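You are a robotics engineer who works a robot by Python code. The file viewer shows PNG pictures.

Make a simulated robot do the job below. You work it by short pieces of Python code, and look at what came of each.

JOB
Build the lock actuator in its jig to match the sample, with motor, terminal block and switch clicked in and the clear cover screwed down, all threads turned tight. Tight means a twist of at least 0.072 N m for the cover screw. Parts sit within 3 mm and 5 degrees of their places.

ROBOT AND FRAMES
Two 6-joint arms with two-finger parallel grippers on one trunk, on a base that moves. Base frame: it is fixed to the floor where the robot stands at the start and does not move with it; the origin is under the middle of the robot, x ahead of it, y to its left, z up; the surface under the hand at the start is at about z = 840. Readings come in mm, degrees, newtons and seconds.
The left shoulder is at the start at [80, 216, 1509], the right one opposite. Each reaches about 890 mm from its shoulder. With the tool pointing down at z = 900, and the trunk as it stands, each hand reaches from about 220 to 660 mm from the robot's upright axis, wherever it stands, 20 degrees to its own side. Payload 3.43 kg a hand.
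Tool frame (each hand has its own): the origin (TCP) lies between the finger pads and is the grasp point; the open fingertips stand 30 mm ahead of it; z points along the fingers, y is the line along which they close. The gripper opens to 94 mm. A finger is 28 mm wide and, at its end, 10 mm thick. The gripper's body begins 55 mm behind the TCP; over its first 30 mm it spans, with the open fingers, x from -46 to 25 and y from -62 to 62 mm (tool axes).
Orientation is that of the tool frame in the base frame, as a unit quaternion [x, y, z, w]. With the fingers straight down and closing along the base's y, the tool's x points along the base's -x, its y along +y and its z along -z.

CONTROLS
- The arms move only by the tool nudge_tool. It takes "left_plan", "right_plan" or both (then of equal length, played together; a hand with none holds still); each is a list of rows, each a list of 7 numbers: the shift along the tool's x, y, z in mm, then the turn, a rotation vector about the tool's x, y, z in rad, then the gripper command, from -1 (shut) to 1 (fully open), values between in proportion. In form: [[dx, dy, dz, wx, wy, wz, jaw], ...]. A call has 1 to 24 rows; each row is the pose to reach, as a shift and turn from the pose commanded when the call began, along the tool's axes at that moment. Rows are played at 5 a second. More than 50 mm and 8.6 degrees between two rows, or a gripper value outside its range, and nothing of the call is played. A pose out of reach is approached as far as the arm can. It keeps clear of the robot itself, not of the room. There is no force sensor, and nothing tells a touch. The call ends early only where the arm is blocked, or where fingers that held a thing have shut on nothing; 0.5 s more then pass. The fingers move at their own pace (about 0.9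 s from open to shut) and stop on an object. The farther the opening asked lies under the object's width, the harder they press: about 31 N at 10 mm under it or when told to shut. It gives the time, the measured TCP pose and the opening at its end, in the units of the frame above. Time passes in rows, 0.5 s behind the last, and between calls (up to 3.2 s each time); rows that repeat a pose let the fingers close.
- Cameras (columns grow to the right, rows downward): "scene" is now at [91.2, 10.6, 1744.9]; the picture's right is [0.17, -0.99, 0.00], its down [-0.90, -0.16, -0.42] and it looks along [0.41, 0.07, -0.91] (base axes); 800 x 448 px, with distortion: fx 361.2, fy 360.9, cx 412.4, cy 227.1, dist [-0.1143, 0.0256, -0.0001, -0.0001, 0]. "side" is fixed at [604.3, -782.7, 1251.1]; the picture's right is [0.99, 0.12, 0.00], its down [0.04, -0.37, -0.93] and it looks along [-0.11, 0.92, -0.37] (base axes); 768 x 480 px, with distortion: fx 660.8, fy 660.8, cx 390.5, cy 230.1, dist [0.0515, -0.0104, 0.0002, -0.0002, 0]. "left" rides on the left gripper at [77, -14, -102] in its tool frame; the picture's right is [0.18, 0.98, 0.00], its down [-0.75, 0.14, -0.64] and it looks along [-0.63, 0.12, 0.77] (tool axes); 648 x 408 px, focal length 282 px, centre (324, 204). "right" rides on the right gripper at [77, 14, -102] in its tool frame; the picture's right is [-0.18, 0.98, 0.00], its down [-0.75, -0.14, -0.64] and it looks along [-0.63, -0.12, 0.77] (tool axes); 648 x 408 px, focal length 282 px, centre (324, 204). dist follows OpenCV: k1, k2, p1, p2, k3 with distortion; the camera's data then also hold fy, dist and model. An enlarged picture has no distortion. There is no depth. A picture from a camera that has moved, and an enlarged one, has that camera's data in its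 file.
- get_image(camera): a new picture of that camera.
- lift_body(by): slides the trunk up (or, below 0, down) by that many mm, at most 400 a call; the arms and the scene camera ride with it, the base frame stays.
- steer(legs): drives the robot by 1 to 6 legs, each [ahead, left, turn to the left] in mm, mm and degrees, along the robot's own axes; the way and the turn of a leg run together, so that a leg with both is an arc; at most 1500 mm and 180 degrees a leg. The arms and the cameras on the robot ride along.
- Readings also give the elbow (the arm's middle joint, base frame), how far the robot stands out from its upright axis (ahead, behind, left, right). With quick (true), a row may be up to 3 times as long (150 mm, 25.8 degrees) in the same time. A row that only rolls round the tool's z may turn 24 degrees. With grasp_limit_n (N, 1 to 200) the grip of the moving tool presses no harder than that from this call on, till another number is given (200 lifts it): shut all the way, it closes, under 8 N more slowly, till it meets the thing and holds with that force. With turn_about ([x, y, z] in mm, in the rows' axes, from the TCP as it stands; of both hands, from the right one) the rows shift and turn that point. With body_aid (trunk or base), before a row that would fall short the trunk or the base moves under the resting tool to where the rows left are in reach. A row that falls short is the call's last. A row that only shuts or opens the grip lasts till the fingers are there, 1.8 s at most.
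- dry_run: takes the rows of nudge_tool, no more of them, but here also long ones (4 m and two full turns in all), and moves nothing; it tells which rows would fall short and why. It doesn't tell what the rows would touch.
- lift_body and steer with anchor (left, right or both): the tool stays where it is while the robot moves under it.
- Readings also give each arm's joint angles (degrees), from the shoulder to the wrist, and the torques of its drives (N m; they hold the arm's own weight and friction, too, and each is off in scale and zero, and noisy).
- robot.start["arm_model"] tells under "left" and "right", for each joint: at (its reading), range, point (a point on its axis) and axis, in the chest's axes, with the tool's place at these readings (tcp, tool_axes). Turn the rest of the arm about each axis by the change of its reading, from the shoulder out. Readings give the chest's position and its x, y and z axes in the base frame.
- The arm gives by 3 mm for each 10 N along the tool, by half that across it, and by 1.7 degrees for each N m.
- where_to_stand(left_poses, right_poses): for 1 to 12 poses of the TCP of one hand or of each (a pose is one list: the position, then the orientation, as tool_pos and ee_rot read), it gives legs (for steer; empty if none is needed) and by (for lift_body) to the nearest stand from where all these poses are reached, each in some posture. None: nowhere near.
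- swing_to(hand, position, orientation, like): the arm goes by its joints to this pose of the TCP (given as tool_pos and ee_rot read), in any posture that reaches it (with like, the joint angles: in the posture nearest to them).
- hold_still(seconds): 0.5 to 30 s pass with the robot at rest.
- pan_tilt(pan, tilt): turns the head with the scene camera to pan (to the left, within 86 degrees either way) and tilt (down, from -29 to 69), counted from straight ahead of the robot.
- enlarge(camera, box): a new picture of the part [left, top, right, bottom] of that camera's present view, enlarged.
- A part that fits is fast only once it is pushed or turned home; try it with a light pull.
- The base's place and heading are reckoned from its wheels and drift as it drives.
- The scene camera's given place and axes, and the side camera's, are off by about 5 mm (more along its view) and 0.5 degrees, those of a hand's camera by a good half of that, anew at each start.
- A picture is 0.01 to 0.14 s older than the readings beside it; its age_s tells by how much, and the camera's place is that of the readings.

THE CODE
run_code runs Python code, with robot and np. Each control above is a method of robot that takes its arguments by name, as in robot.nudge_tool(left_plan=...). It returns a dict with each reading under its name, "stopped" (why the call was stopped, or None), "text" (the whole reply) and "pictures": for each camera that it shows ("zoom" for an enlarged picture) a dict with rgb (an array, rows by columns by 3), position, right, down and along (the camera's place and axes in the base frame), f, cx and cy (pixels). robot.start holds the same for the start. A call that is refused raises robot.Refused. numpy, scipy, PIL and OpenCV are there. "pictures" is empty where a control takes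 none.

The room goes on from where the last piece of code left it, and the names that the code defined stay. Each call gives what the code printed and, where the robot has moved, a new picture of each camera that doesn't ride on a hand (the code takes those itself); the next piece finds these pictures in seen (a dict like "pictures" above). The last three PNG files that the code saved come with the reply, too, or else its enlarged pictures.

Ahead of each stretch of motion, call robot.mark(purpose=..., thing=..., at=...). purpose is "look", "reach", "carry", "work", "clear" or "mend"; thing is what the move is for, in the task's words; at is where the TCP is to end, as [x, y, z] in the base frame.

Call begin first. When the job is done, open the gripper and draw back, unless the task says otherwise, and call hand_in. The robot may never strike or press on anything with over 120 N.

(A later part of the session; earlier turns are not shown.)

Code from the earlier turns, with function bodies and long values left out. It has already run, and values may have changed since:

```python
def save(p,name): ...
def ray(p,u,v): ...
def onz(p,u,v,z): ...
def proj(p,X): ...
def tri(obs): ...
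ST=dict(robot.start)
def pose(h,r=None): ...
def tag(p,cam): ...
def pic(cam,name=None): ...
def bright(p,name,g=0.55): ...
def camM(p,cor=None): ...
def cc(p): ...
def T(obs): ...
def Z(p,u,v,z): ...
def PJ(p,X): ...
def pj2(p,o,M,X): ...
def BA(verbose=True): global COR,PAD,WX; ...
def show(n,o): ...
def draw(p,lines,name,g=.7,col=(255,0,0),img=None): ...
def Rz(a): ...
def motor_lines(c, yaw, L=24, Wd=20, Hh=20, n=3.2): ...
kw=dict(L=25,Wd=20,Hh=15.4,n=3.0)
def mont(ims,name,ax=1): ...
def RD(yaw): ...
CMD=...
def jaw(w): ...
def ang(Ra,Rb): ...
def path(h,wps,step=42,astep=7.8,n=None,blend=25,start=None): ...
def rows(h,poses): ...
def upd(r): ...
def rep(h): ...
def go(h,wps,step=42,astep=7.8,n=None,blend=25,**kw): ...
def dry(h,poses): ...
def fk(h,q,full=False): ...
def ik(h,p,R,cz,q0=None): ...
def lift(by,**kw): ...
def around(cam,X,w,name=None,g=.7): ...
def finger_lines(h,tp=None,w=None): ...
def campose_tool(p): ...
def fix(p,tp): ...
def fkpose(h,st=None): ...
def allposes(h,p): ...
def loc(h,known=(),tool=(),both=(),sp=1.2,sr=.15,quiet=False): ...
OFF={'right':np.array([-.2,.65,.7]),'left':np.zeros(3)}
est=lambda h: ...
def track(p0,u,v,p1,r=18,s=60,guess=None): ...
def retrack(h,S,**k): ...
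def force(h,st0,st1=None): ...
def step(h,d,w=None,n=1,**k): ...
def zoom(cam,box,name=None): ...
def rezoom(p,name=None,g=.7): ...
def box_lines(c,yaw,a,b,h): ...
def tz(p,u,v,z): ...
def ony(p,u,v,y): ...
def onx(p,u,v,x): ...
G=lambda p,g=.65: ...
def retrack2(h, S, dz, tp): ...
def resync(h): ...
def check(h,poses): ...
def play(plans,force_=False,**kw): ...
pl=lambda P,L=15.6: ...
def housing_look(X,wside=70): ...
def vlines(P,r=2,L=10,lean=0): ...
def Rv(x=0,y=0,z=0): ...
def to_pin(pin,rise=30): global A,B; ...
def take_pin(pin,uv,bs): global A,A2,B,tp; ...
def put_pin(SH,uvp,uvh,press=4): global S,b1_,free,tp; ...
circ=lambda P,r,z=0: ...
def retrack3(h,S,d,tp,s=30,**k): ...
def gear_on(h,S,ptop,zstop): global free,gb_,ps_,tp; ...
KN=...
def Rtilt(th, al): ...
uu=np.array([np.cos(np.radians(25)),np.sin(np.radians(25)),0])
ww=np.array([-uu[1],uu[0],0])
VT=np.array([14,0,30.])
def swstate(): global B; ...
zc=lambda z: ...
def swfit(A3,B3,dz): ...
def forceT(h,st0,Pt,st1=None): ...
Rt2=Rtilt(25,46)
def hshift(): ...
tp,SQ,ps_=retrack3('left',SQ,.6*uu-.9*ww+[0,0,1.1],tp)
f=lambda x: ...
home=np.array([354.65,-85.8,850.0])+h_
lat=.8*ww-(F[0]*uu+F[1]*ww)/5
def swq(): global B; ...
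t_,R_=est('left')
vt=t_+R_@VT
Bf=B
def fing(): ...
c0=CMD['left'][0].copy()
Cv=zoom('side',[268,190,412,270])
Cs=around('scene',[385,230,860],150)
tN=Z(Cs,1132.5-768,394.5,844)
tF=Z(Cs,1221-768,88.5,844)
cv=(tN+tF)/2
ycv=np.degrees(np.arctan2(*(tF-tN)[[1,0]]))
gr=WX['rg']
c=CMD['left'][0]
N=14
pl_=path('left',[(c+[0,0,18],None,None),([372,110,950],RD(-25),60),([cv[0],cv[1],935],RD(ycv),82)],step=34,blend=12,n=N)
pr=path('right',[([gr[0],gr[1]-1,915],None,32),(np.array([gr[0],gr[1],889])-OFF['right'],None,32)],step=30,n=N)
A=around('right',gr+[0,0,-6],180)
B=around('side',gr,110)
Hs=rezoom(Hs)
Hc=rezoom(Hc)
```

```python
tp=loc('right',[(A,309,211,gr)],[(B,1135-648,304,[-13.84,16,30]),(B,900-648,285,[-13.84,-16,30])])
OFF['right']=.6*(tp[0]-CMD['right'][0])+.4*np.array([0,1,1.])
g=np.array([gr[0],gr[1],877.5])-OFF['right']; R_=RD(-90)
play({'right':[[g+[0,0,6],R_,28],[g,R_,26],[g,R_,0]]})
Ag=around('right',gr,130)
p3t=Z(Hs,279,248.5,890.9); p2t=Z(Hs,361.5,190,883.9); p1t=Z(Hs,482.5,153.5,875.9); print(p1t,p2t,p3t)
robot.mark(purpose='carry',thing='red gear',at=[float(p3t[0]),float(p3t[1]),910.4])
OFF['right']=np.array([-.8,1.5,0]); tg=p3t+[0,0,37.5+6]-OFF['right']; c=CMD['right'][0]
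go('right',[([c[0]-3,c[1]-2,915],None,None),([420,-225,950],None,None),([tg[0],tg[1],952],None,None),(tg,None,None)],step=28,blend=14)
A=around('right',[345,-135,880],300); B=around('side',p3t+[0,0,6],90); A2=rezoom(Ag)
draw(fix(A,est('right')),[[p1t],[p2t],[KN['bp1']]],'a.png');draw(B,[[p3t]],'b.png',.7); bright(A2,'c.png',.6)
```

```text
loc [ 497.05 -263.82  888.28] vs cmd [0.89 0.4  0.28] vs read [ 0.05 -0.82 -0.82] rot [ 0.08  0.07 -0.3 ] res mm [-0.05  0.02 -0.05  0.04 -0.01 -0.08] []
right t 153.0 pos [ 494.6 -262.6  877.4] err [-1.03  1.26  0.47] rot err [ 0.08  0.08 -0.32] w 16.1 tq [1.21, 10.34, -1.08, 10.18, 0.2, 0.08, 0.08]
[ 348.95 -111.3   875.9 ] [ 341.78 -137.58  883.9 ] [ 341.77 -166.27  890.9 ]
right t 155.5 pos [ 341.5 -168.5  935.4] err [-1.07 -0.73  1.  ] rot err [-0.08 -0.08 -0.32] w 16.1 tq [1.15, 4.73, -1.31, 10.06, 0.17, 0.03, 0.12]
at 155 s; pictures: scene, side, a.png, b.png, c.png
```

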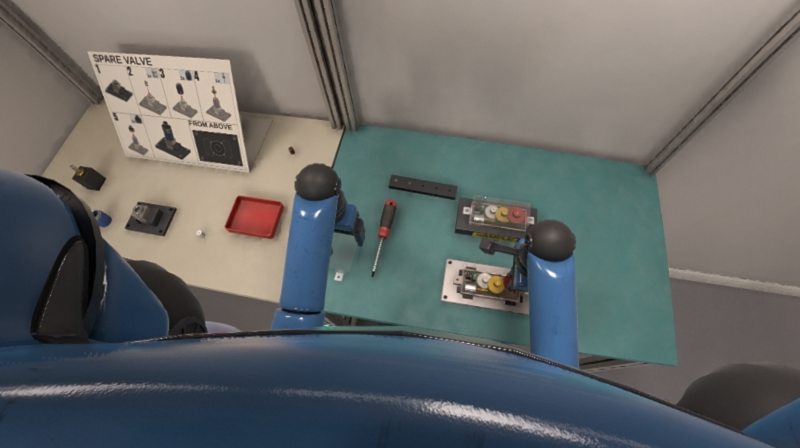

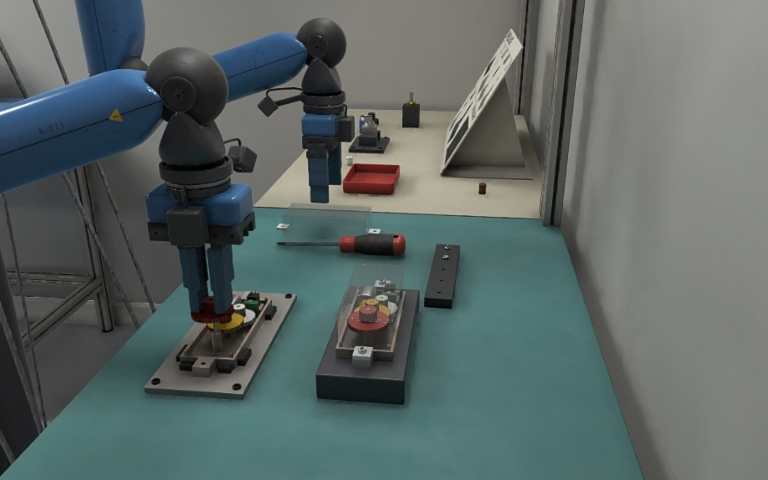

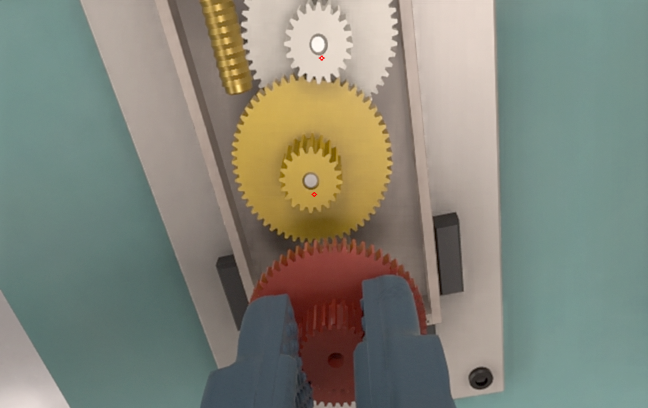

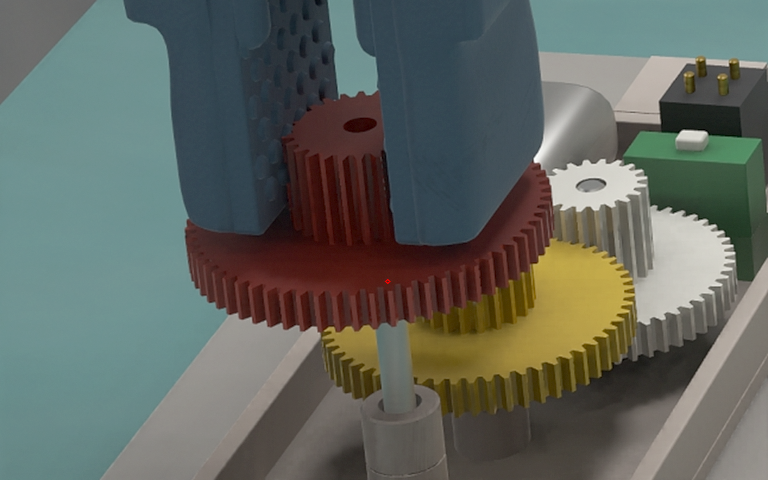

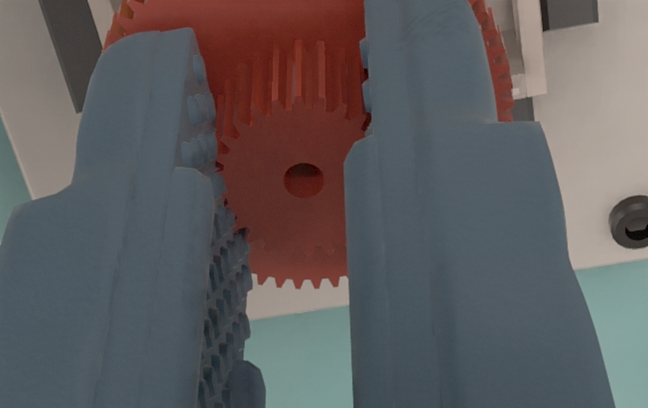

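```python
tp=loc('right',[(A,318.5,44,p1t),(A,311,180.5,p2t)],both=[((A2,304,180),(B,360,124))])
gc=T([(fix(A2,tp),304,180),(B,360,124)])[0]; gb_=gc+tp[1]@[0,0,16.8]; gear_t=tp[1].T@(gb_-tp[0]); print(gb_,gear_t,gb_-p3t)
draw(B,[circ(gb_,22.7),circ(gb_,22.7,5)],'a.png',.8)
SR=dict(known=[(A,318.5,44,p1t),(A,311,180.5,p2t)],tool=[(B,360,124,tp[1].T@(gc-tp[0]))])
SR=gear_on('right',SR,p3t,878)
draw(ps_[1],[circ(gb_,22.7),circ(gb_,22.7,5)],'b.png',.8);
```

```text
loc [ 341.63 -168.67  936.4 ] vs cmd [-0.93 -0.91  2.  ] vs read [ 0.13 -0.17  1.  ] rot [-0.07 -0.08 -0.3 ] res mm [-0.1  -0.12  0.11  0.14 -0.    0.    0.    0.  ] [[ 341.61 -169.21  915.11]]
[ 341.64 -169.23  898.31] [-0.51 -0.04 38.09] [-0.13 -2.96  7.41]
loc [ 341.19 -165.57  929.68] vs cmd [-1.48 -0.31  1.69] vs read [-0.81 -2.17 -0.22] rot [-0.   -0.14 -0.28] res mm [-0.13 -0.08  0.1   0.12 -0.   -0.04] []
offset [-0.52  0.19  0.69]
loc [ 342.22 -165.38  929.88] vs cmd [-0.9   0.04  1.89] vs read [ 0.32  0.32 -0.62] rot [ 0.02 -0.16 -0.29] res mm [-0.12 -0.12  0.12  0.1   0.   -0.03] []
offset [0.51 0.4  0.9 ]
loc [ 341.34 -165.56  929.41] vs cmd [-1.35  0.2   1.42] vs read [-1.06 -1.86  1.01] rot [ 0.   -0.15 -0.29] res mm [-0.12 -0.09  0.11  0.15  0.02 -0.01] []
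offset [-0.38  0.2   0.43]
at 157 s; pictures: scene, side, a.png, b.png
```

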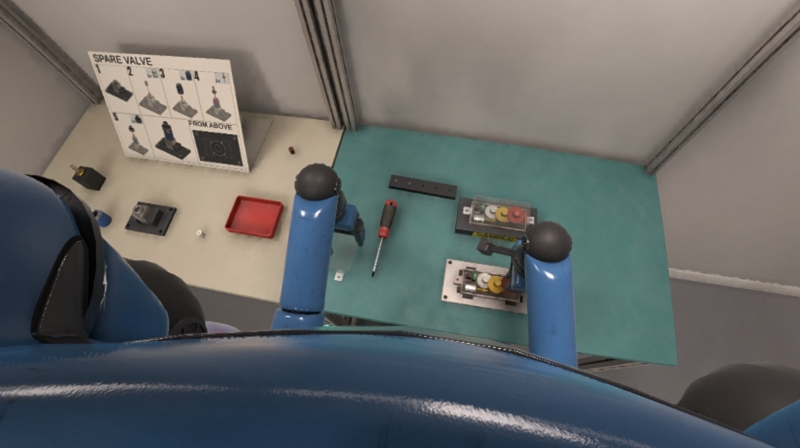

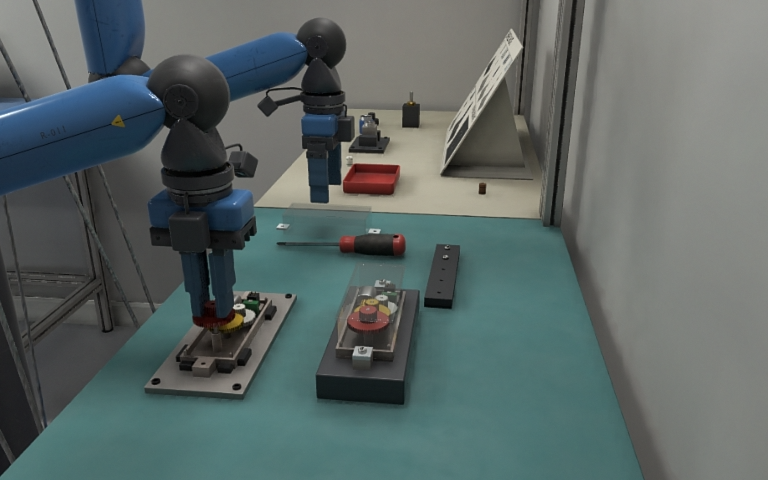

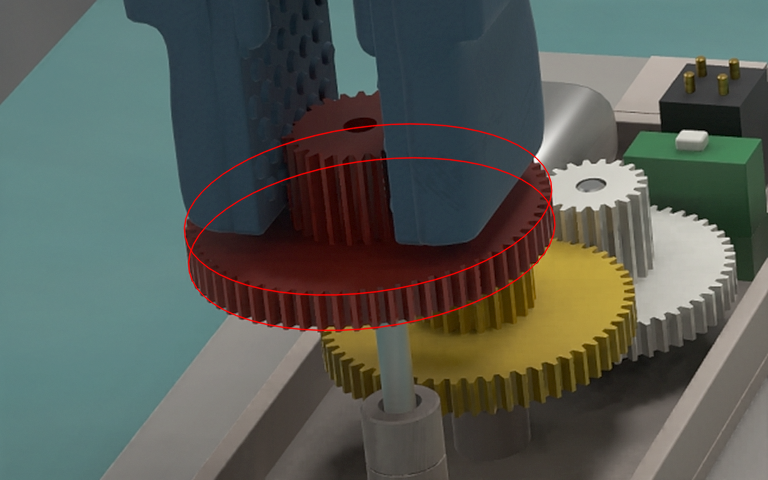

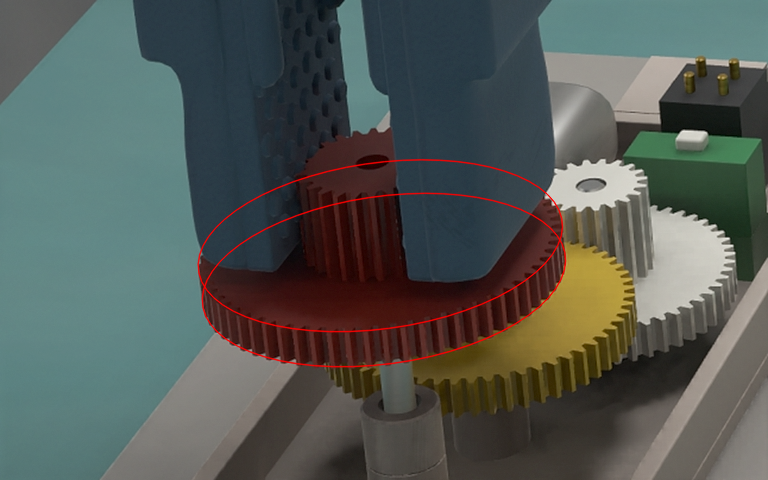

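```python
SR=gear_on('right',SR,p3t,871.7)
draw(ps_[1],[circ(np.array([p3t[0],p3t[1],872.9]),22.7),circ(np.array([p3t[0],p3t[1],872.9]),22.7,5)],'b.png',.8);
Ac=pic('left'); draw(fix(Ac,pose('left')),[[tN],[tF]]+box_lines(cv+[0,0,33],ycv,138.5,60.3,37),'a.png',.9);
```

```text
loc [ 342.62 -165.42  924.01] vs cmd [-0.36  0.5   1.45] vs read [ 0.92 -1.42 -0.59] rot [ 0.   -0.16 -0.29] res mm [-0.12 -0.08  0.12  0.12 -0.02 -0.04] []
offset [ 0.92  0.34 -4.97] [ 0.64 -0.42 -2.76]
weak match 0.37 (386.4021817288774, 199.0815649083777)
loc [ 341.9  -165.08  914.22] vs cmd [-1.09  0.84  5.89] vs read [ 0.2  -1.48  2.02] rot [-0.03 -0.19 -0.41] res mm [ 0.04  0.16  0.3  -0.37  0.47  0.1 ] []
offset [  0.21   0.66 -14.76] [  1.85   0.15 -10.86]
at 159 s; pictures: scene, side, b.png, a.png
```

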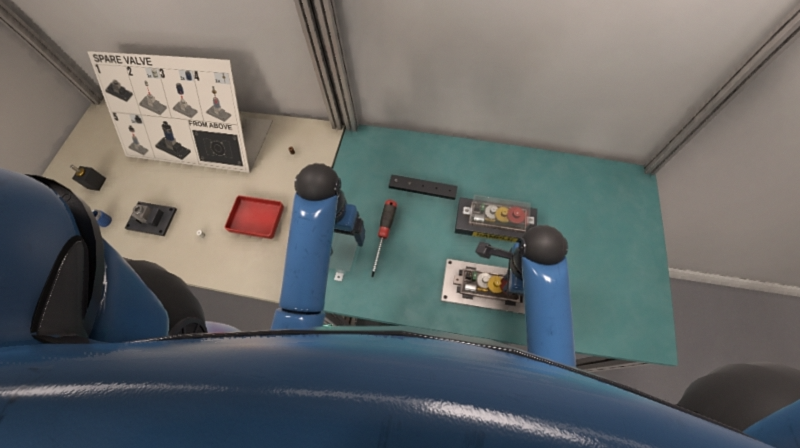

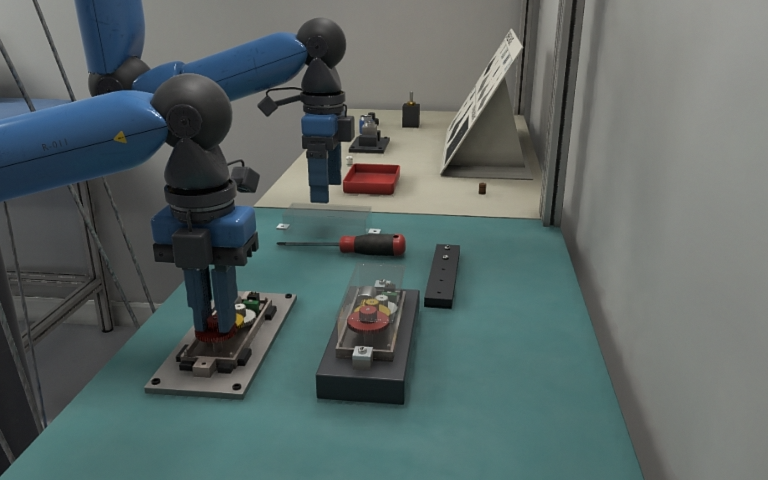

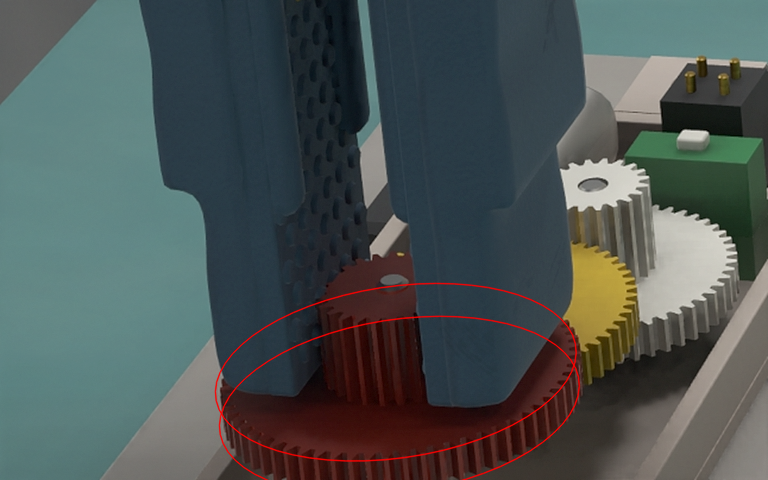

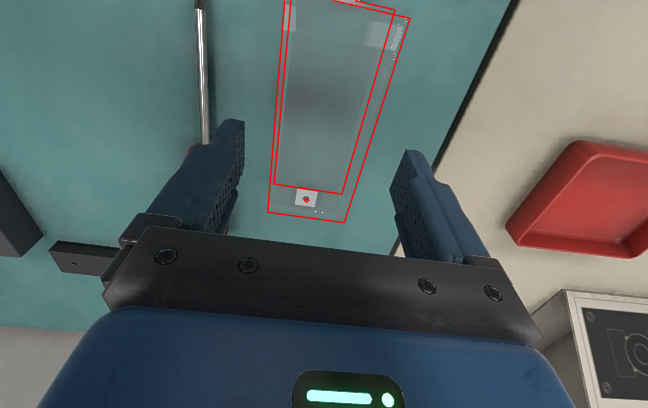

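```python
robot.mark(purpose='clear',thing='red gear',at=[515,-290,962])
c=CMD['right'][0]+[0,0,1.6]; R_=RD(-90)
play({'right':[[c,R_,0],[c,R_,26]]},quiet=True)
go('right',[(c+[0,0,36],None,None),([515,-290,962],RD(-55),45)],step=36,blend=16)
Hs=around('side',[343,-125,875],110); Hc=around('scene',[342,-127,870],90); Ss=around('scene',[512,-127,893],88)
ref={k:WX[k]-[170.3,-.05,22.7] for k in ('sp1','sp2','sp3','ssw','sb1','sb2','sb3','sb4')}
ml=motor_lines(np.array([326.8,-79.6,860.8]),90,**kw)[:2]
draw(Hs,[[v] for v in ref.values()]+ml,'a.png'); mont([draw(Hc,[[v] for v in ref.values()],None,1),Ss['rgb']],'b.png')
```

```text
right t 162.1 pos [ 514.2 -287.7  964.2] err [-0.8  2.3  2.2] rot err [-0.15 -0.05 -0.13] w 44.2 tq [0.75, 11.49, -1.05, 9.43, 0.01, 0.1, 0.11]
at 162 s; pictures: scene, side, a.png, b.png
```

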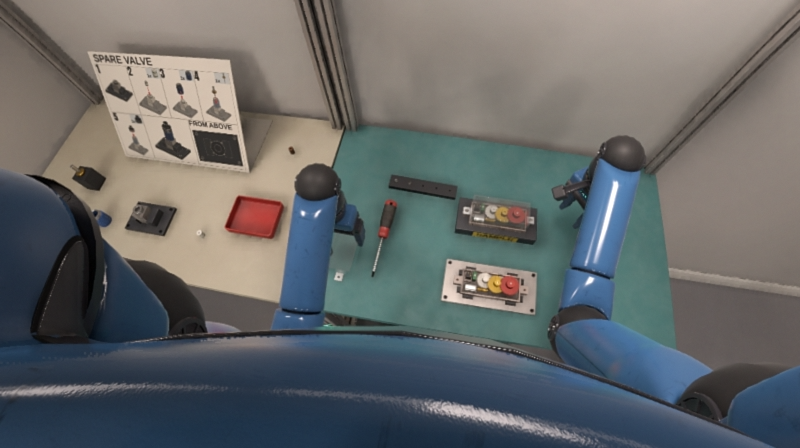

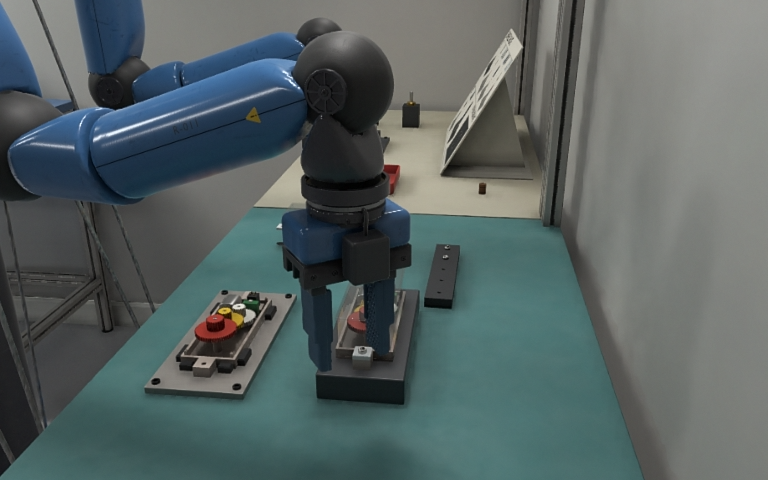

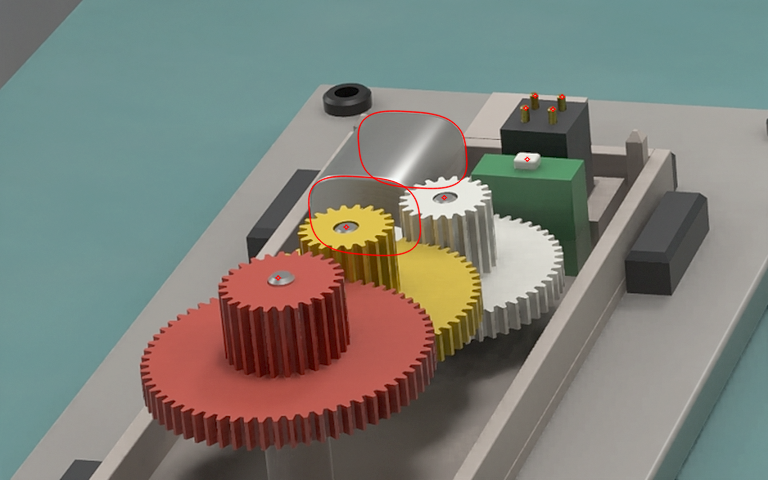

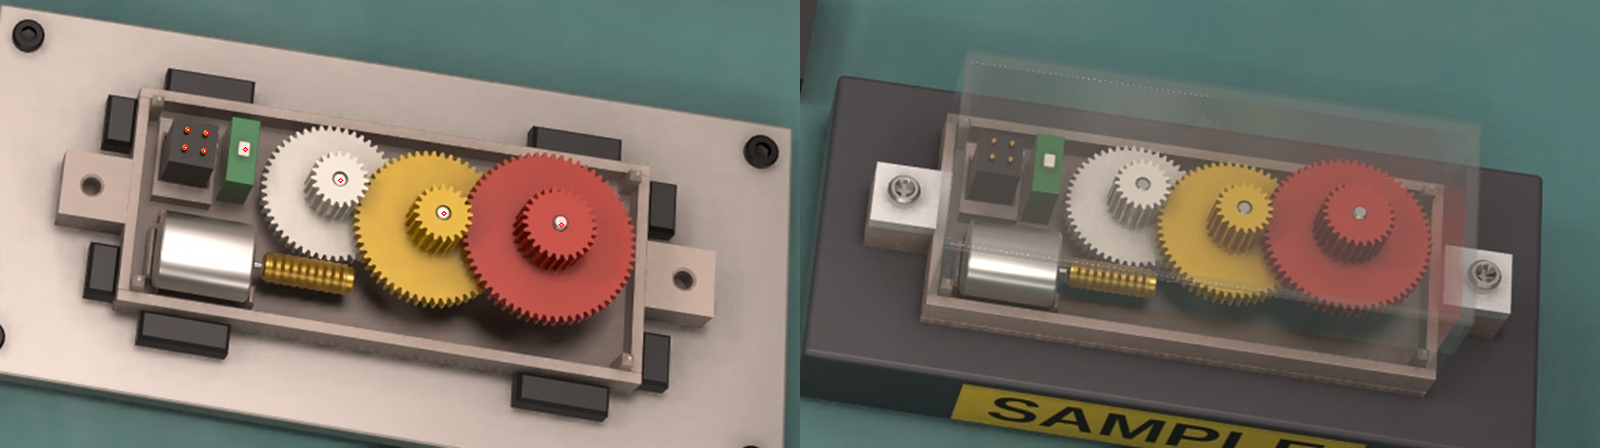

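```python
eL=Z(Hc,91.5,185,858.9); eR=Z(Hc,684,279.5,858.8); print(eL,eR)
robot.mark(purpose='reach',thing='clear cover',at=[float(cv[0]),float(cv[1]),888])
OFF['left']=np.array([-.6,.5,.8]); g=np.array([cv[0],cv[1],888])-OFF['left']; R_=RD(ycv)
play({'left':path('left',[(g,None,72)],n=4)+[[g,R_,0]]},grasp_limit_n=22)
Ag=around('left',tF,120,'a.png',.9); Ag2=pic('left','b.png')
```

```text
[341.92 -47.54 858.9 ] [ 342.23 -206.19  858.8 ]
left t 164.6 pos [385.8 231.1 889.5] err [0.92 0.95 2.3 ] rot err [0.12 0.34 0.21] w 59.4 tq [0.06, 6.04, -0.11, 7.47, 0.24, -0.04, -0.07]
at 165 s; pictures: scene, side, a.png, b.png
```

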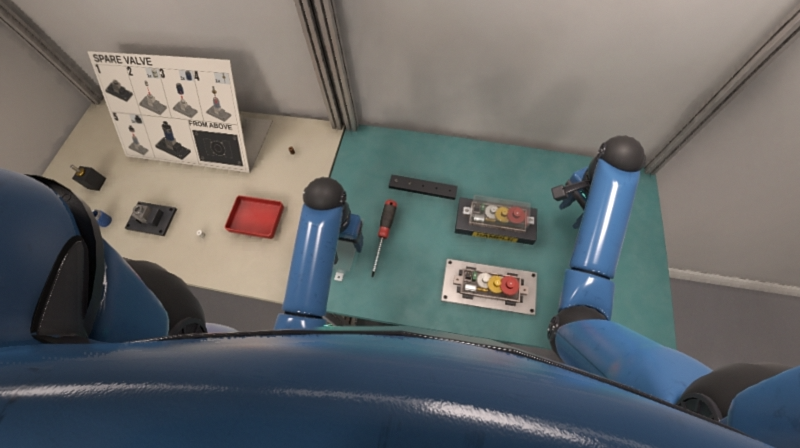

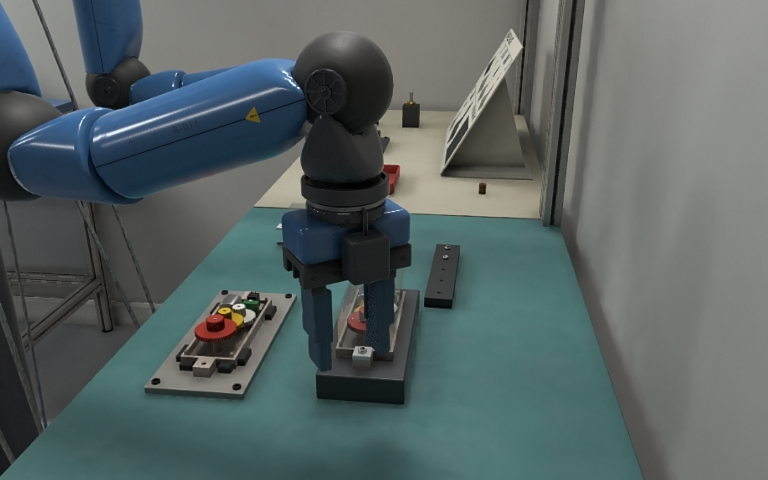

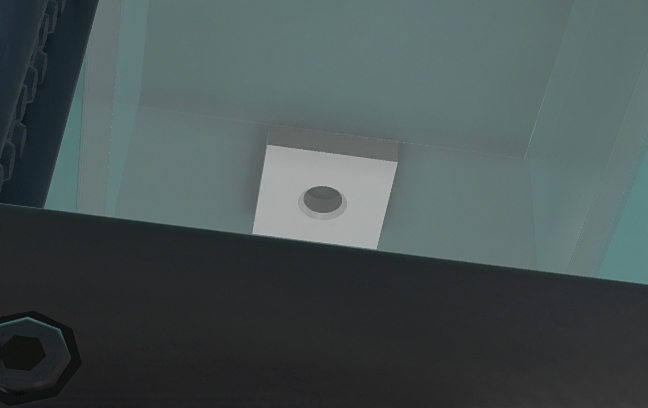

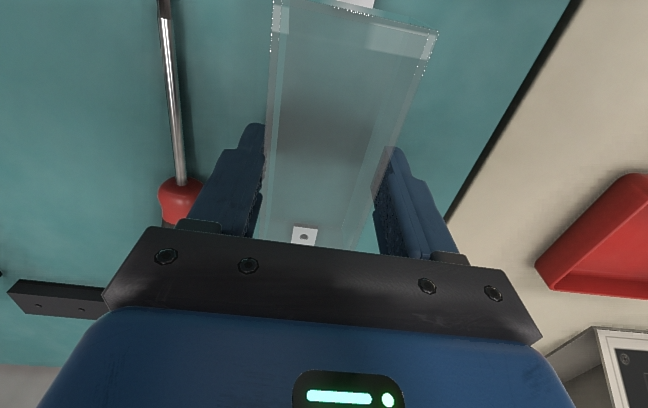

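```python
print(CMD, OFF)
ps=pic('side','a.png'); pl=pic('left','b.png'); pc=pic('scene','c.png')
```

```text
{'right': [array([ 515., -290.,  962.]), array([[-0.57,  0.82,  0.  ],
       [ 0.82,  0.57,  0.  ],
       [ 0.  ,  0.  , -1.  ]]), 45.0], 'left': [array([384.88, 230.15, 887.2 ]), array([[-1.  ,  0.02,  0.  ],
       [ 0.02,  1.  ,  0.  ],
       [ 0.  ,  0.  , -1.  ]]), 0]} {'right': array([-0.8,  1.5,  0. ]), 'left': array([-0.6,  0.5,  0.8])}
at 165 s; pictures: a.png, b.png, c.png
```

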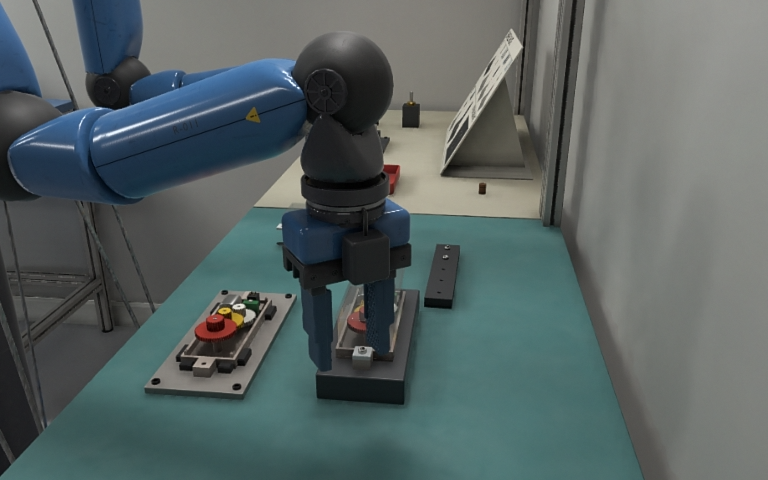

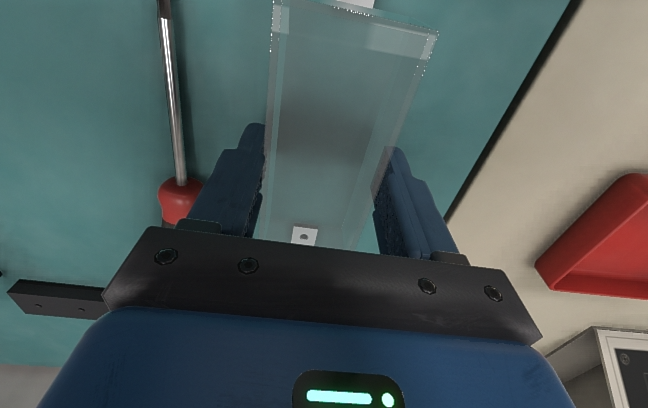

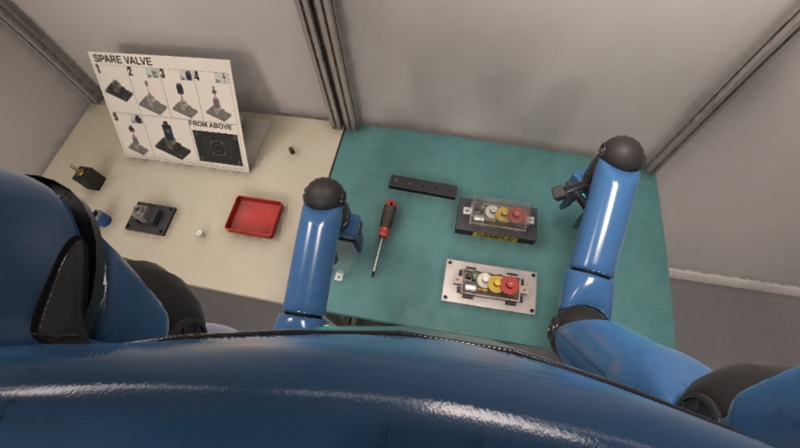

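```python
robot.mark(purpose='carry',thing='clear cover',at=[342,-127,908])
p0=CMD['left'][0].copy()
ps_=path('left',[(p0+[0,0,55],None,None),((360,60,965),RD(-70),None),((341.5,-127.5,965),RD(-90),None),((341.5,-127.5,948),None,None)],step=36,blend=30)
r=play({'left':ps_})
Z1=around('side',[342,-127,885],200,'a.png')
H1=pic('left','b.png')
H1z=zoom('left',[230,180,390,280.7],'c.png')
```

```text
left t 168.7 pos [ 339.2 -126.9  949. ] err [-2.3  0.6  1. ] rot err [-0.08  0.08 -0.  ] w 59.4 tq [0.6, 11.72, 0.03, 8.53, 0.19, -0.1, 0.0]
at 169 s; pictures: scene, side, a.png, b.png, c.png
```

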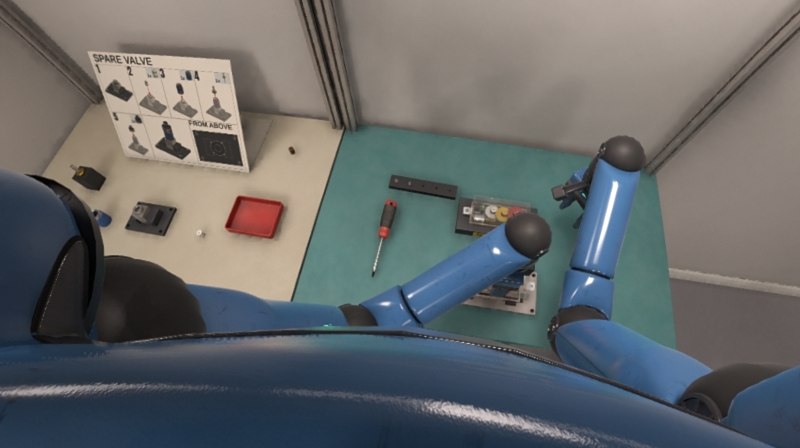

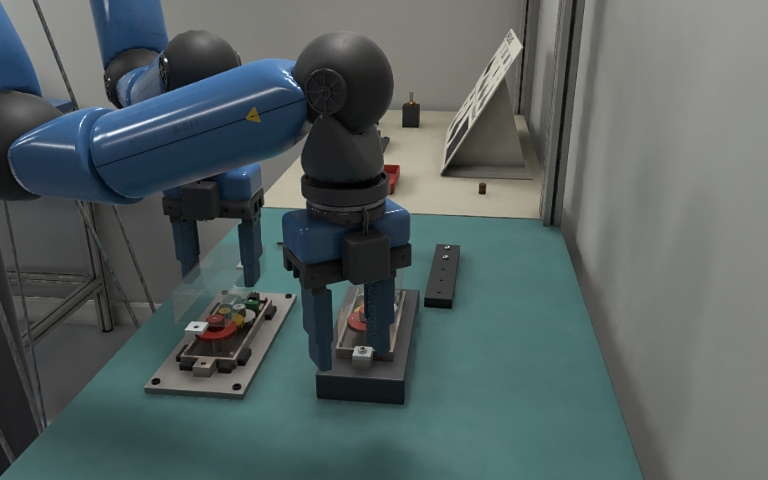

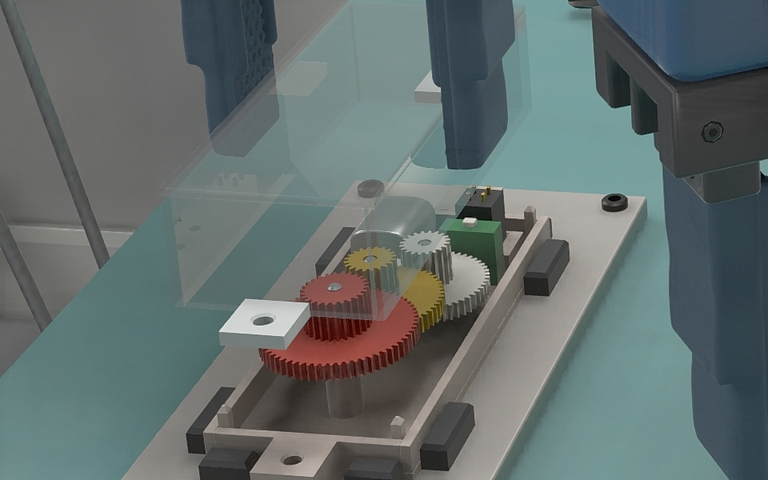

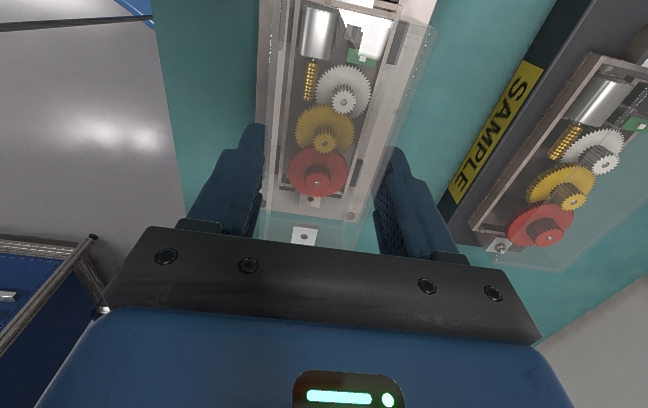

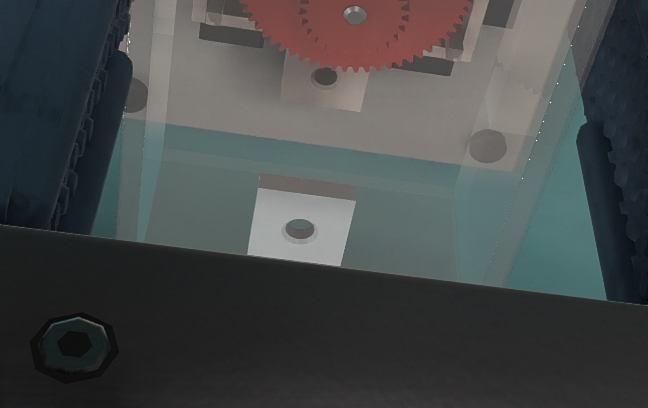

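```python
Sa=around('side',[341,-206,880],128,'a.png')
Sb=around('side',[341,-48,885],128,'b.png')
Ha=zoom('left',[256,185,364,253],None); bright(Ha,'c.png',.7)
print(WX['earR'],WX['earL'],eL,eR,p1t,p2t,p3t)
print({k:np.round(v,1) for k,v in WX.items()})
```

```text
[ 341.98 -206.18  858.72] [341.66 -48.04 858.95] [341.92 -47.54 858.9 ] [ 342.23 -206.19  858.8 ] [ 348.95 -111.3   875.9 ] [ 341.78 -137.58  883.9 ] [ 341.77 -166.27  890.9 ]
{'earL': array([341.7, -48. , 858.9]), 'earR': array([ 342. , -206.2,  858.7]), 'b1': array([ 348.9, -111. ,  857.7]), 'b2': array([ 341.9, -137.2,  865.8]), 'b3': array([ 341.8, -166.2,  872.8]), 'boltFL': array([385. , -25.8, 850.2]), 'boltNL': array([298.7, -25.6, 849.7]), 'pegF': array([360. , -85.8, 855.8]), 'pegN': array([349.9, -85.9, 855.9]), 'postFL': array([367.2, -62.6, 864.8]), 'postNL': array([316.5, -62.7, 864.7]), 'postFR': array([ 367.2, -191.1,  864.7]), 'postNR': array([ 316.6, -191. ,  864.6]), 'plateFL': array([393.7, -17.6, 846.8]), 'plateNL': array([290.3, -17.7, 846.5]), 'yg': array([618.4, 231.9, 858.3]), 'rg': array([ 496.2, -263.2,  856.2]), 'wg': array([445. ,   8.1, 857.4]), 'sw': array([419.5, -86.7, 860.2]), 'scr1': array([586.1, 143.4, 857.9]), 'scr2': array([584.7, 107.2, 857.9]), 'pin1': array([583.4,  71.1, 869.6]), 'pin2': array([581.9,  35.1, 869.7]), 'pin3': array([580.7,   0.1, 869.4]), 'rkNL': array([568.9, 161.9, 853.9]), 'rkFL': array([604.8, 160.7, 854.1]), 'rkFR': array([598.1, -19.4, 854.1]), 'rkNR': array([562.4, -17.7, 853.6]), 'rkNRb': array([562.4, -17.1, 840. ]), 'sscrL': array([512.3, -48. , 889.8]), 'sscrR': array([ 512.2, -206.2,  889.9]), 'sp1': array([ 519.2, -111. ,  898.7]), 'sp2': array([ 512.1, -137.2,  906.7]), 'sp3': array([ 512. , -166. ,  913.2]), 'ssw': array([525.2, -86. ,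 893.4]), 'sb1': array([521.8, -69.9, 897.4]), 'sb2': array([526.8, -70. , 897.5]), 'sb3': array([521.7, -74.9, 897.5]), 'sb4': array([526.7, -75.1, 897.7]), 'tb1': array([ 611.7, -159.2,  864.6]), 'tb2': array([ 613.4, -154.5,  864.5]), 'tb3': array([ 616.4, -161. ,  864.6]), 'tb4': array([ 618.2, -156.3,  864.6]), 'btn': array([355.3, -86.1, 870.5]), 'bp1': array([351.6, -74.9, 874.8]), 'bp2': array([356.7, -70.1, 874.8])}
at 169 s; pictures: a.png, b.png, c.png
```

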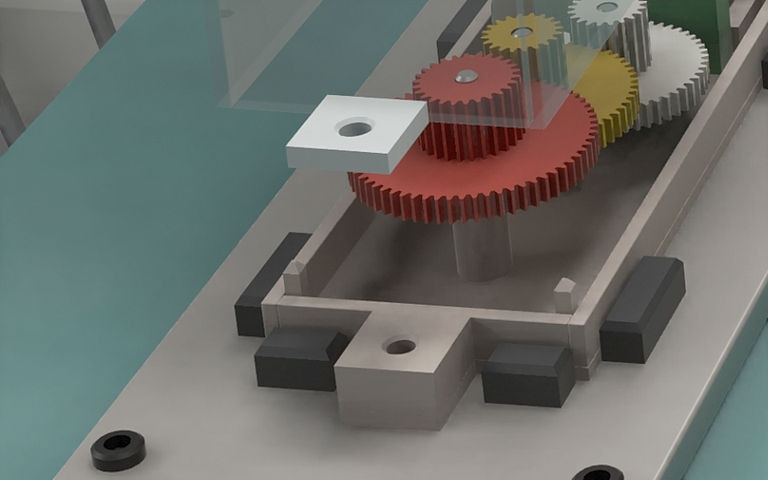

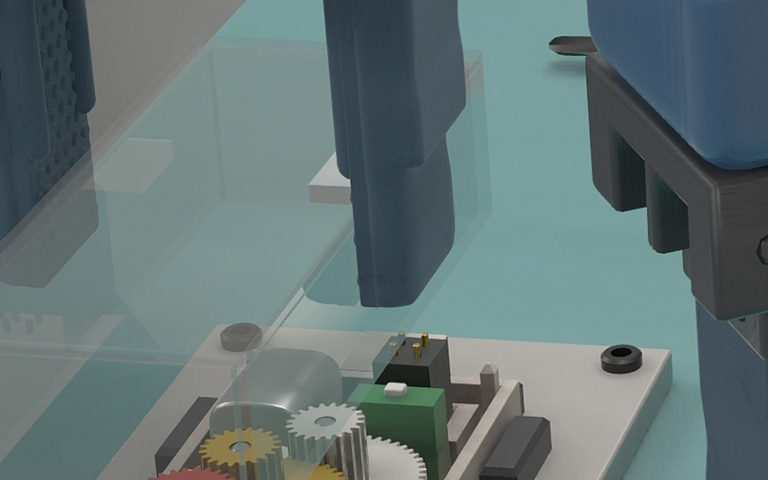

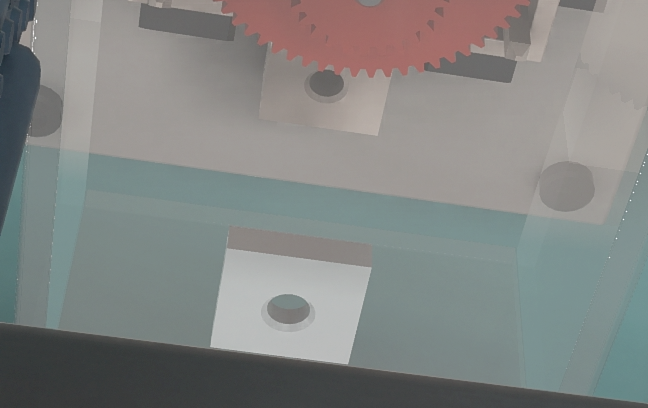

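```python
Hb=zoom('left',[250,90,412,192],None); bright(Hb,'a.png',.8)
print(PJ(Hb,np.array([p1t,p2t,p3t])))
print(PJ(Sa,np.array([p1t,p2t,p3t,eR])))
Hc=zoom('left',[255,0,445,119.6],None); bright(Hc,'b.png',.9)
print(Z(Sa,400,345,858.8))
```

```text
[[379.32  37.39]
 [303.21 202.95]
 [272.65 366.28]]
[[606.01   7.8 ]
 [520.88  33.48]
 [462.84  74.64]
 [400.38 344.5 ]]
[ 342.22 -206.35  858.8 ]
at 169 s; pictures: a.png, b.png
```

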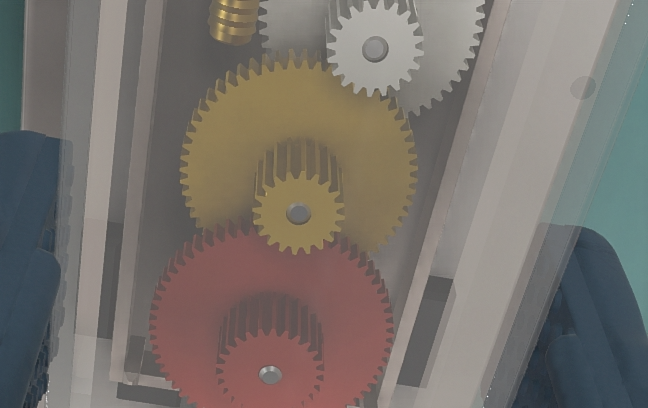

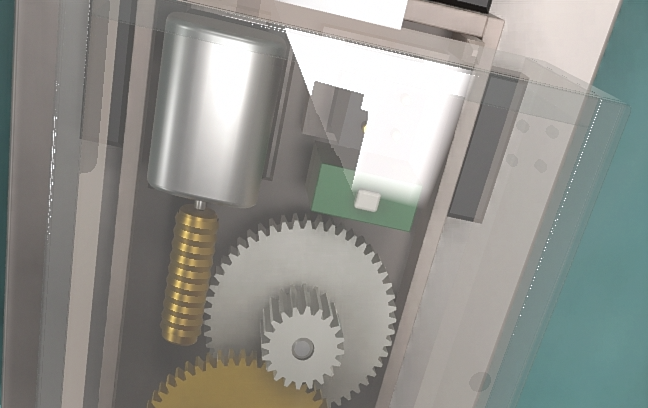

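```python
q1=Z(Sa,607.5,6.5,875.9); q2=Z(Sa,522,32,883.9); q3=Z(Sa,465,74,890.9)
print(q1,q2,q3)
tp=loc('left',known=[(Hb,375.5,49,p1t),(Hb,298,213.5,p2t),(Hb,269.5,375.5,p3t),(Ha,326,87,eR),(Hc,367,202,WX['btn'])],
       both=[((Ha,288,313.5),(Sa,354,127))])
Haf=fix(Ha,tp)
tab=T([(Haf,288,313.5),(Sa,354,127)]); print(tab)
tabR=tab[0]
for u,v in [(326,95),(428,102),(389,153),(287,146)]: print(Z(Sa,u,v,tabR[2]))
for u,v in [(225,249),(371,268)]: print('h',Z(Haf,u,v,tabR[2]))
print('bottom corners', Z(Sa,218,106,tabR[2]-4),Z(Sa,545,129,tabR[2]-4))
print('tab L corner', Z(Sb,308.5,184.5,tabR[2]), Z(Sb,309,201,tabR[2]-4), 'far corner', Z(Sb,492,210,tabR[2]-4), Z(Sb,482,49,tabR[2]+33))
Hcf=fix(Hc,tp)
print('hand: tab L edge',Z(Hcf,403,25,tabR[2]),Z(Hcf,407,1,tabR[2]),'top corner',Z(Hcf,631,103,tabR[2]+33), Z(Hcf,557,67,tabR[2]-4))
```

```text
[ 349.06 -110.74  875.9 ] [ 341.79 -136.99  883.9 ] [ 342.07 -165.99  890.9 ]
loc [ 339.25 -128.4   949.34] vs cmd [-2.25 -0.9   1.34] vs read [ 0.05 -1.5   0.34] rot [0.07 0.06 0.03] res mm [-0.3   0.03  0.01  0.11 -0.27  0.27  0.12 -0.36  0.28 -0.05  0.09 -0.02 -0.09 -0.01] [[ 339.17 -208.14  903.69]]
(array([ 339.17, -208.14,  903.69]), [0.09, 0.09])
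[ 330.13 -198.12  903.69]
[ 348.7  -198.22  903.69]
[ 348.57 -215.81  903.69]
[ 330.44 -215.77  903.69]
h [ 329.83 -198.22  903.69]
h [ 348.1  -198.19  903.69]
bottom corners [ 309.66 -197.56  899.69] [ 369.4  -197.98  899.69]
tab L corner [331.08 -61.88 903.69] [330.7  -61.43 899.69] far corner [369.52 -60.77 899.69] [370.47 -62.81 936.69]
hand: tab L edge [348.43 -58.76 903.69] [348.19 -56.25 903.69] top corner [368.59 -58.88 936.69] [370.86 -59.64 899.69]
at 169 s; pictures: none, as the robot has not moved
```

```python
c=CMD['left'][0].copy()
go('left',[(c+[2.7,1.6,-6],None,None),(c+[2.7,1.6,-33],None,None)],step=14)
Sa=around('side',[341,-206,870],128,'a.png')
Ha=zoom('left',[256,185,364,253],None); bright(Ha,'b.png',.7)
Hb=zoom('left',[250,110,412,212],None); bright(Hb,'c.png',.8)
```

```text
left t 169.7 pos [ 341.8 -125.6  915.4] err [-2.4  0.3  0.4] rot err [-0.    0.16 -0.  ] w 59.4 tq [0.32, 11.34, 0.04, 7.99, 0.14, -0.12, -0.07]
at 170 s; pictures: scene, side, a.png, b.png, c.png
```

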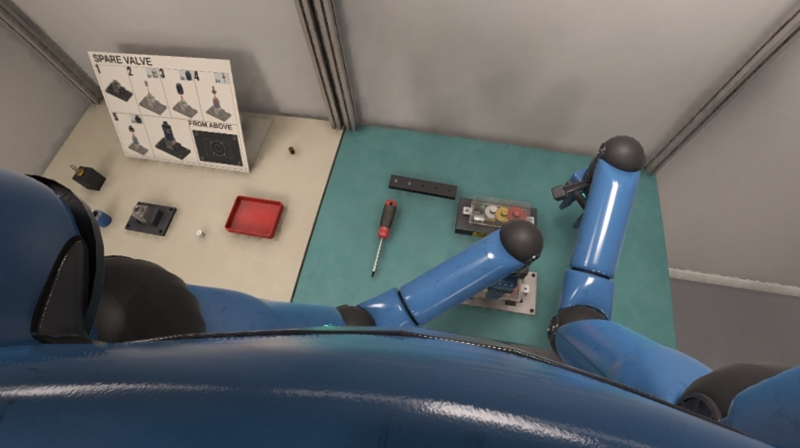

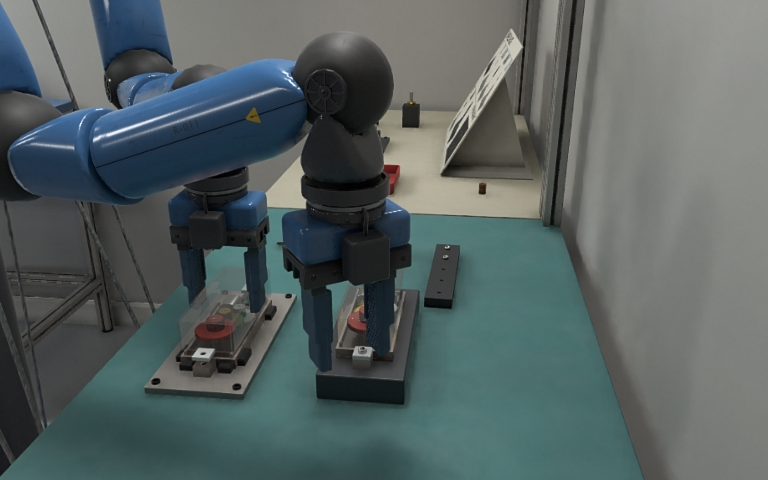

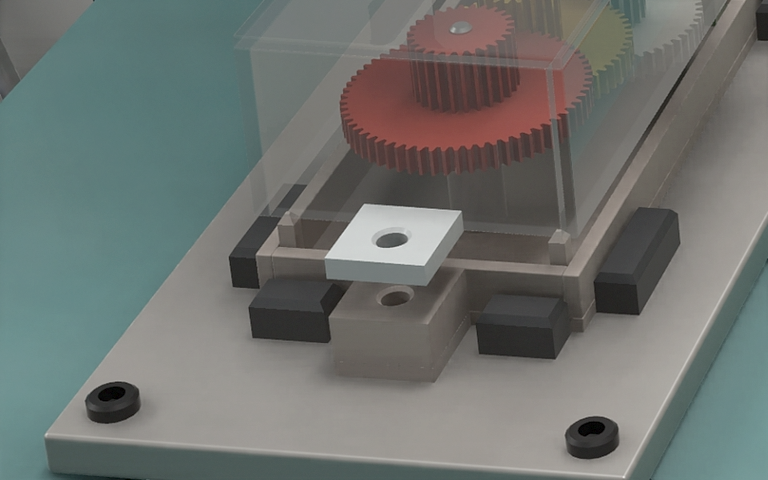

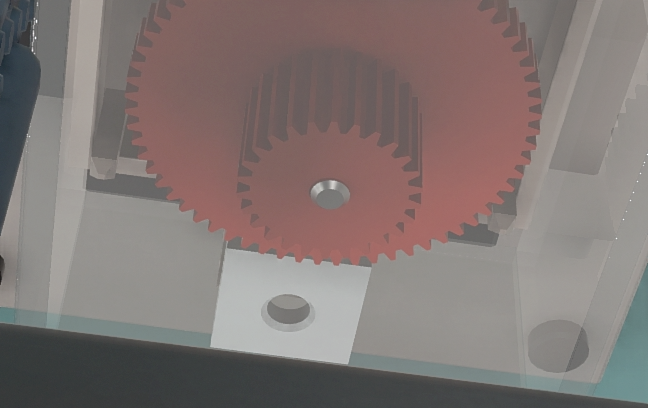

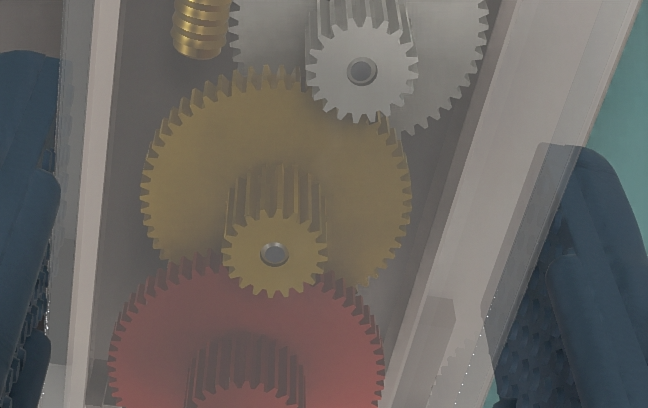

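```python
tabT=tp[1].T@(tabR-tp[0]); print(tabT)
tp=loc('left',known=[(Hb,362,72,p1t),(Hb,274.5,255,p2t),(Ha,330,198,p3t)],tool=[(Sa,392,237,tabT)])
print(tp[0]+tp[1]@tabT, Z(Sa,396,295.5,858.8))
```

```text
[-79.8   -0.07  45.55]
loc [ 342.32 -125.86  916.13] vs cmd [-1.88  0.04  1.13] vs read [ 0.52 -0.26  0.73] rot [0.02 0.12 0.12] res mm [-0.08  0.01  0.07  0.07 -0.3  -0.01 -0.35  0.01] []
[ 342.31 -205.65  870.56] [ 342.37 -206.07  858.8 ]
at 170 s; pictures: none, as the robot has not moved
```

```python
st0=dict(ST)
step('left',[-0.1,-0.4,-9.6],n=4)
print(force('left',st0))
Sa=around('side',[341,-206,870],128,'a.png')
Ha=zoom('left',[256,185,364,253],None); bright(Ha,'b.png',.7)
Sb=around('side',[355,-70,870],128,'c.png')
```

```text
left t 170.7 pos [ 343.1 -126.3  907.1] err [-1.   0.   1.7] rot err [0.24 0.08 0.16] w 59.4 tq [-0.12, 10.41, -0.31, 5.76, 0.09, 0.1, 0.01]
[ 0.77 -1.03 -6.07]
at 171 s; pictures: scene, side, a.png, b.png, c.png
```

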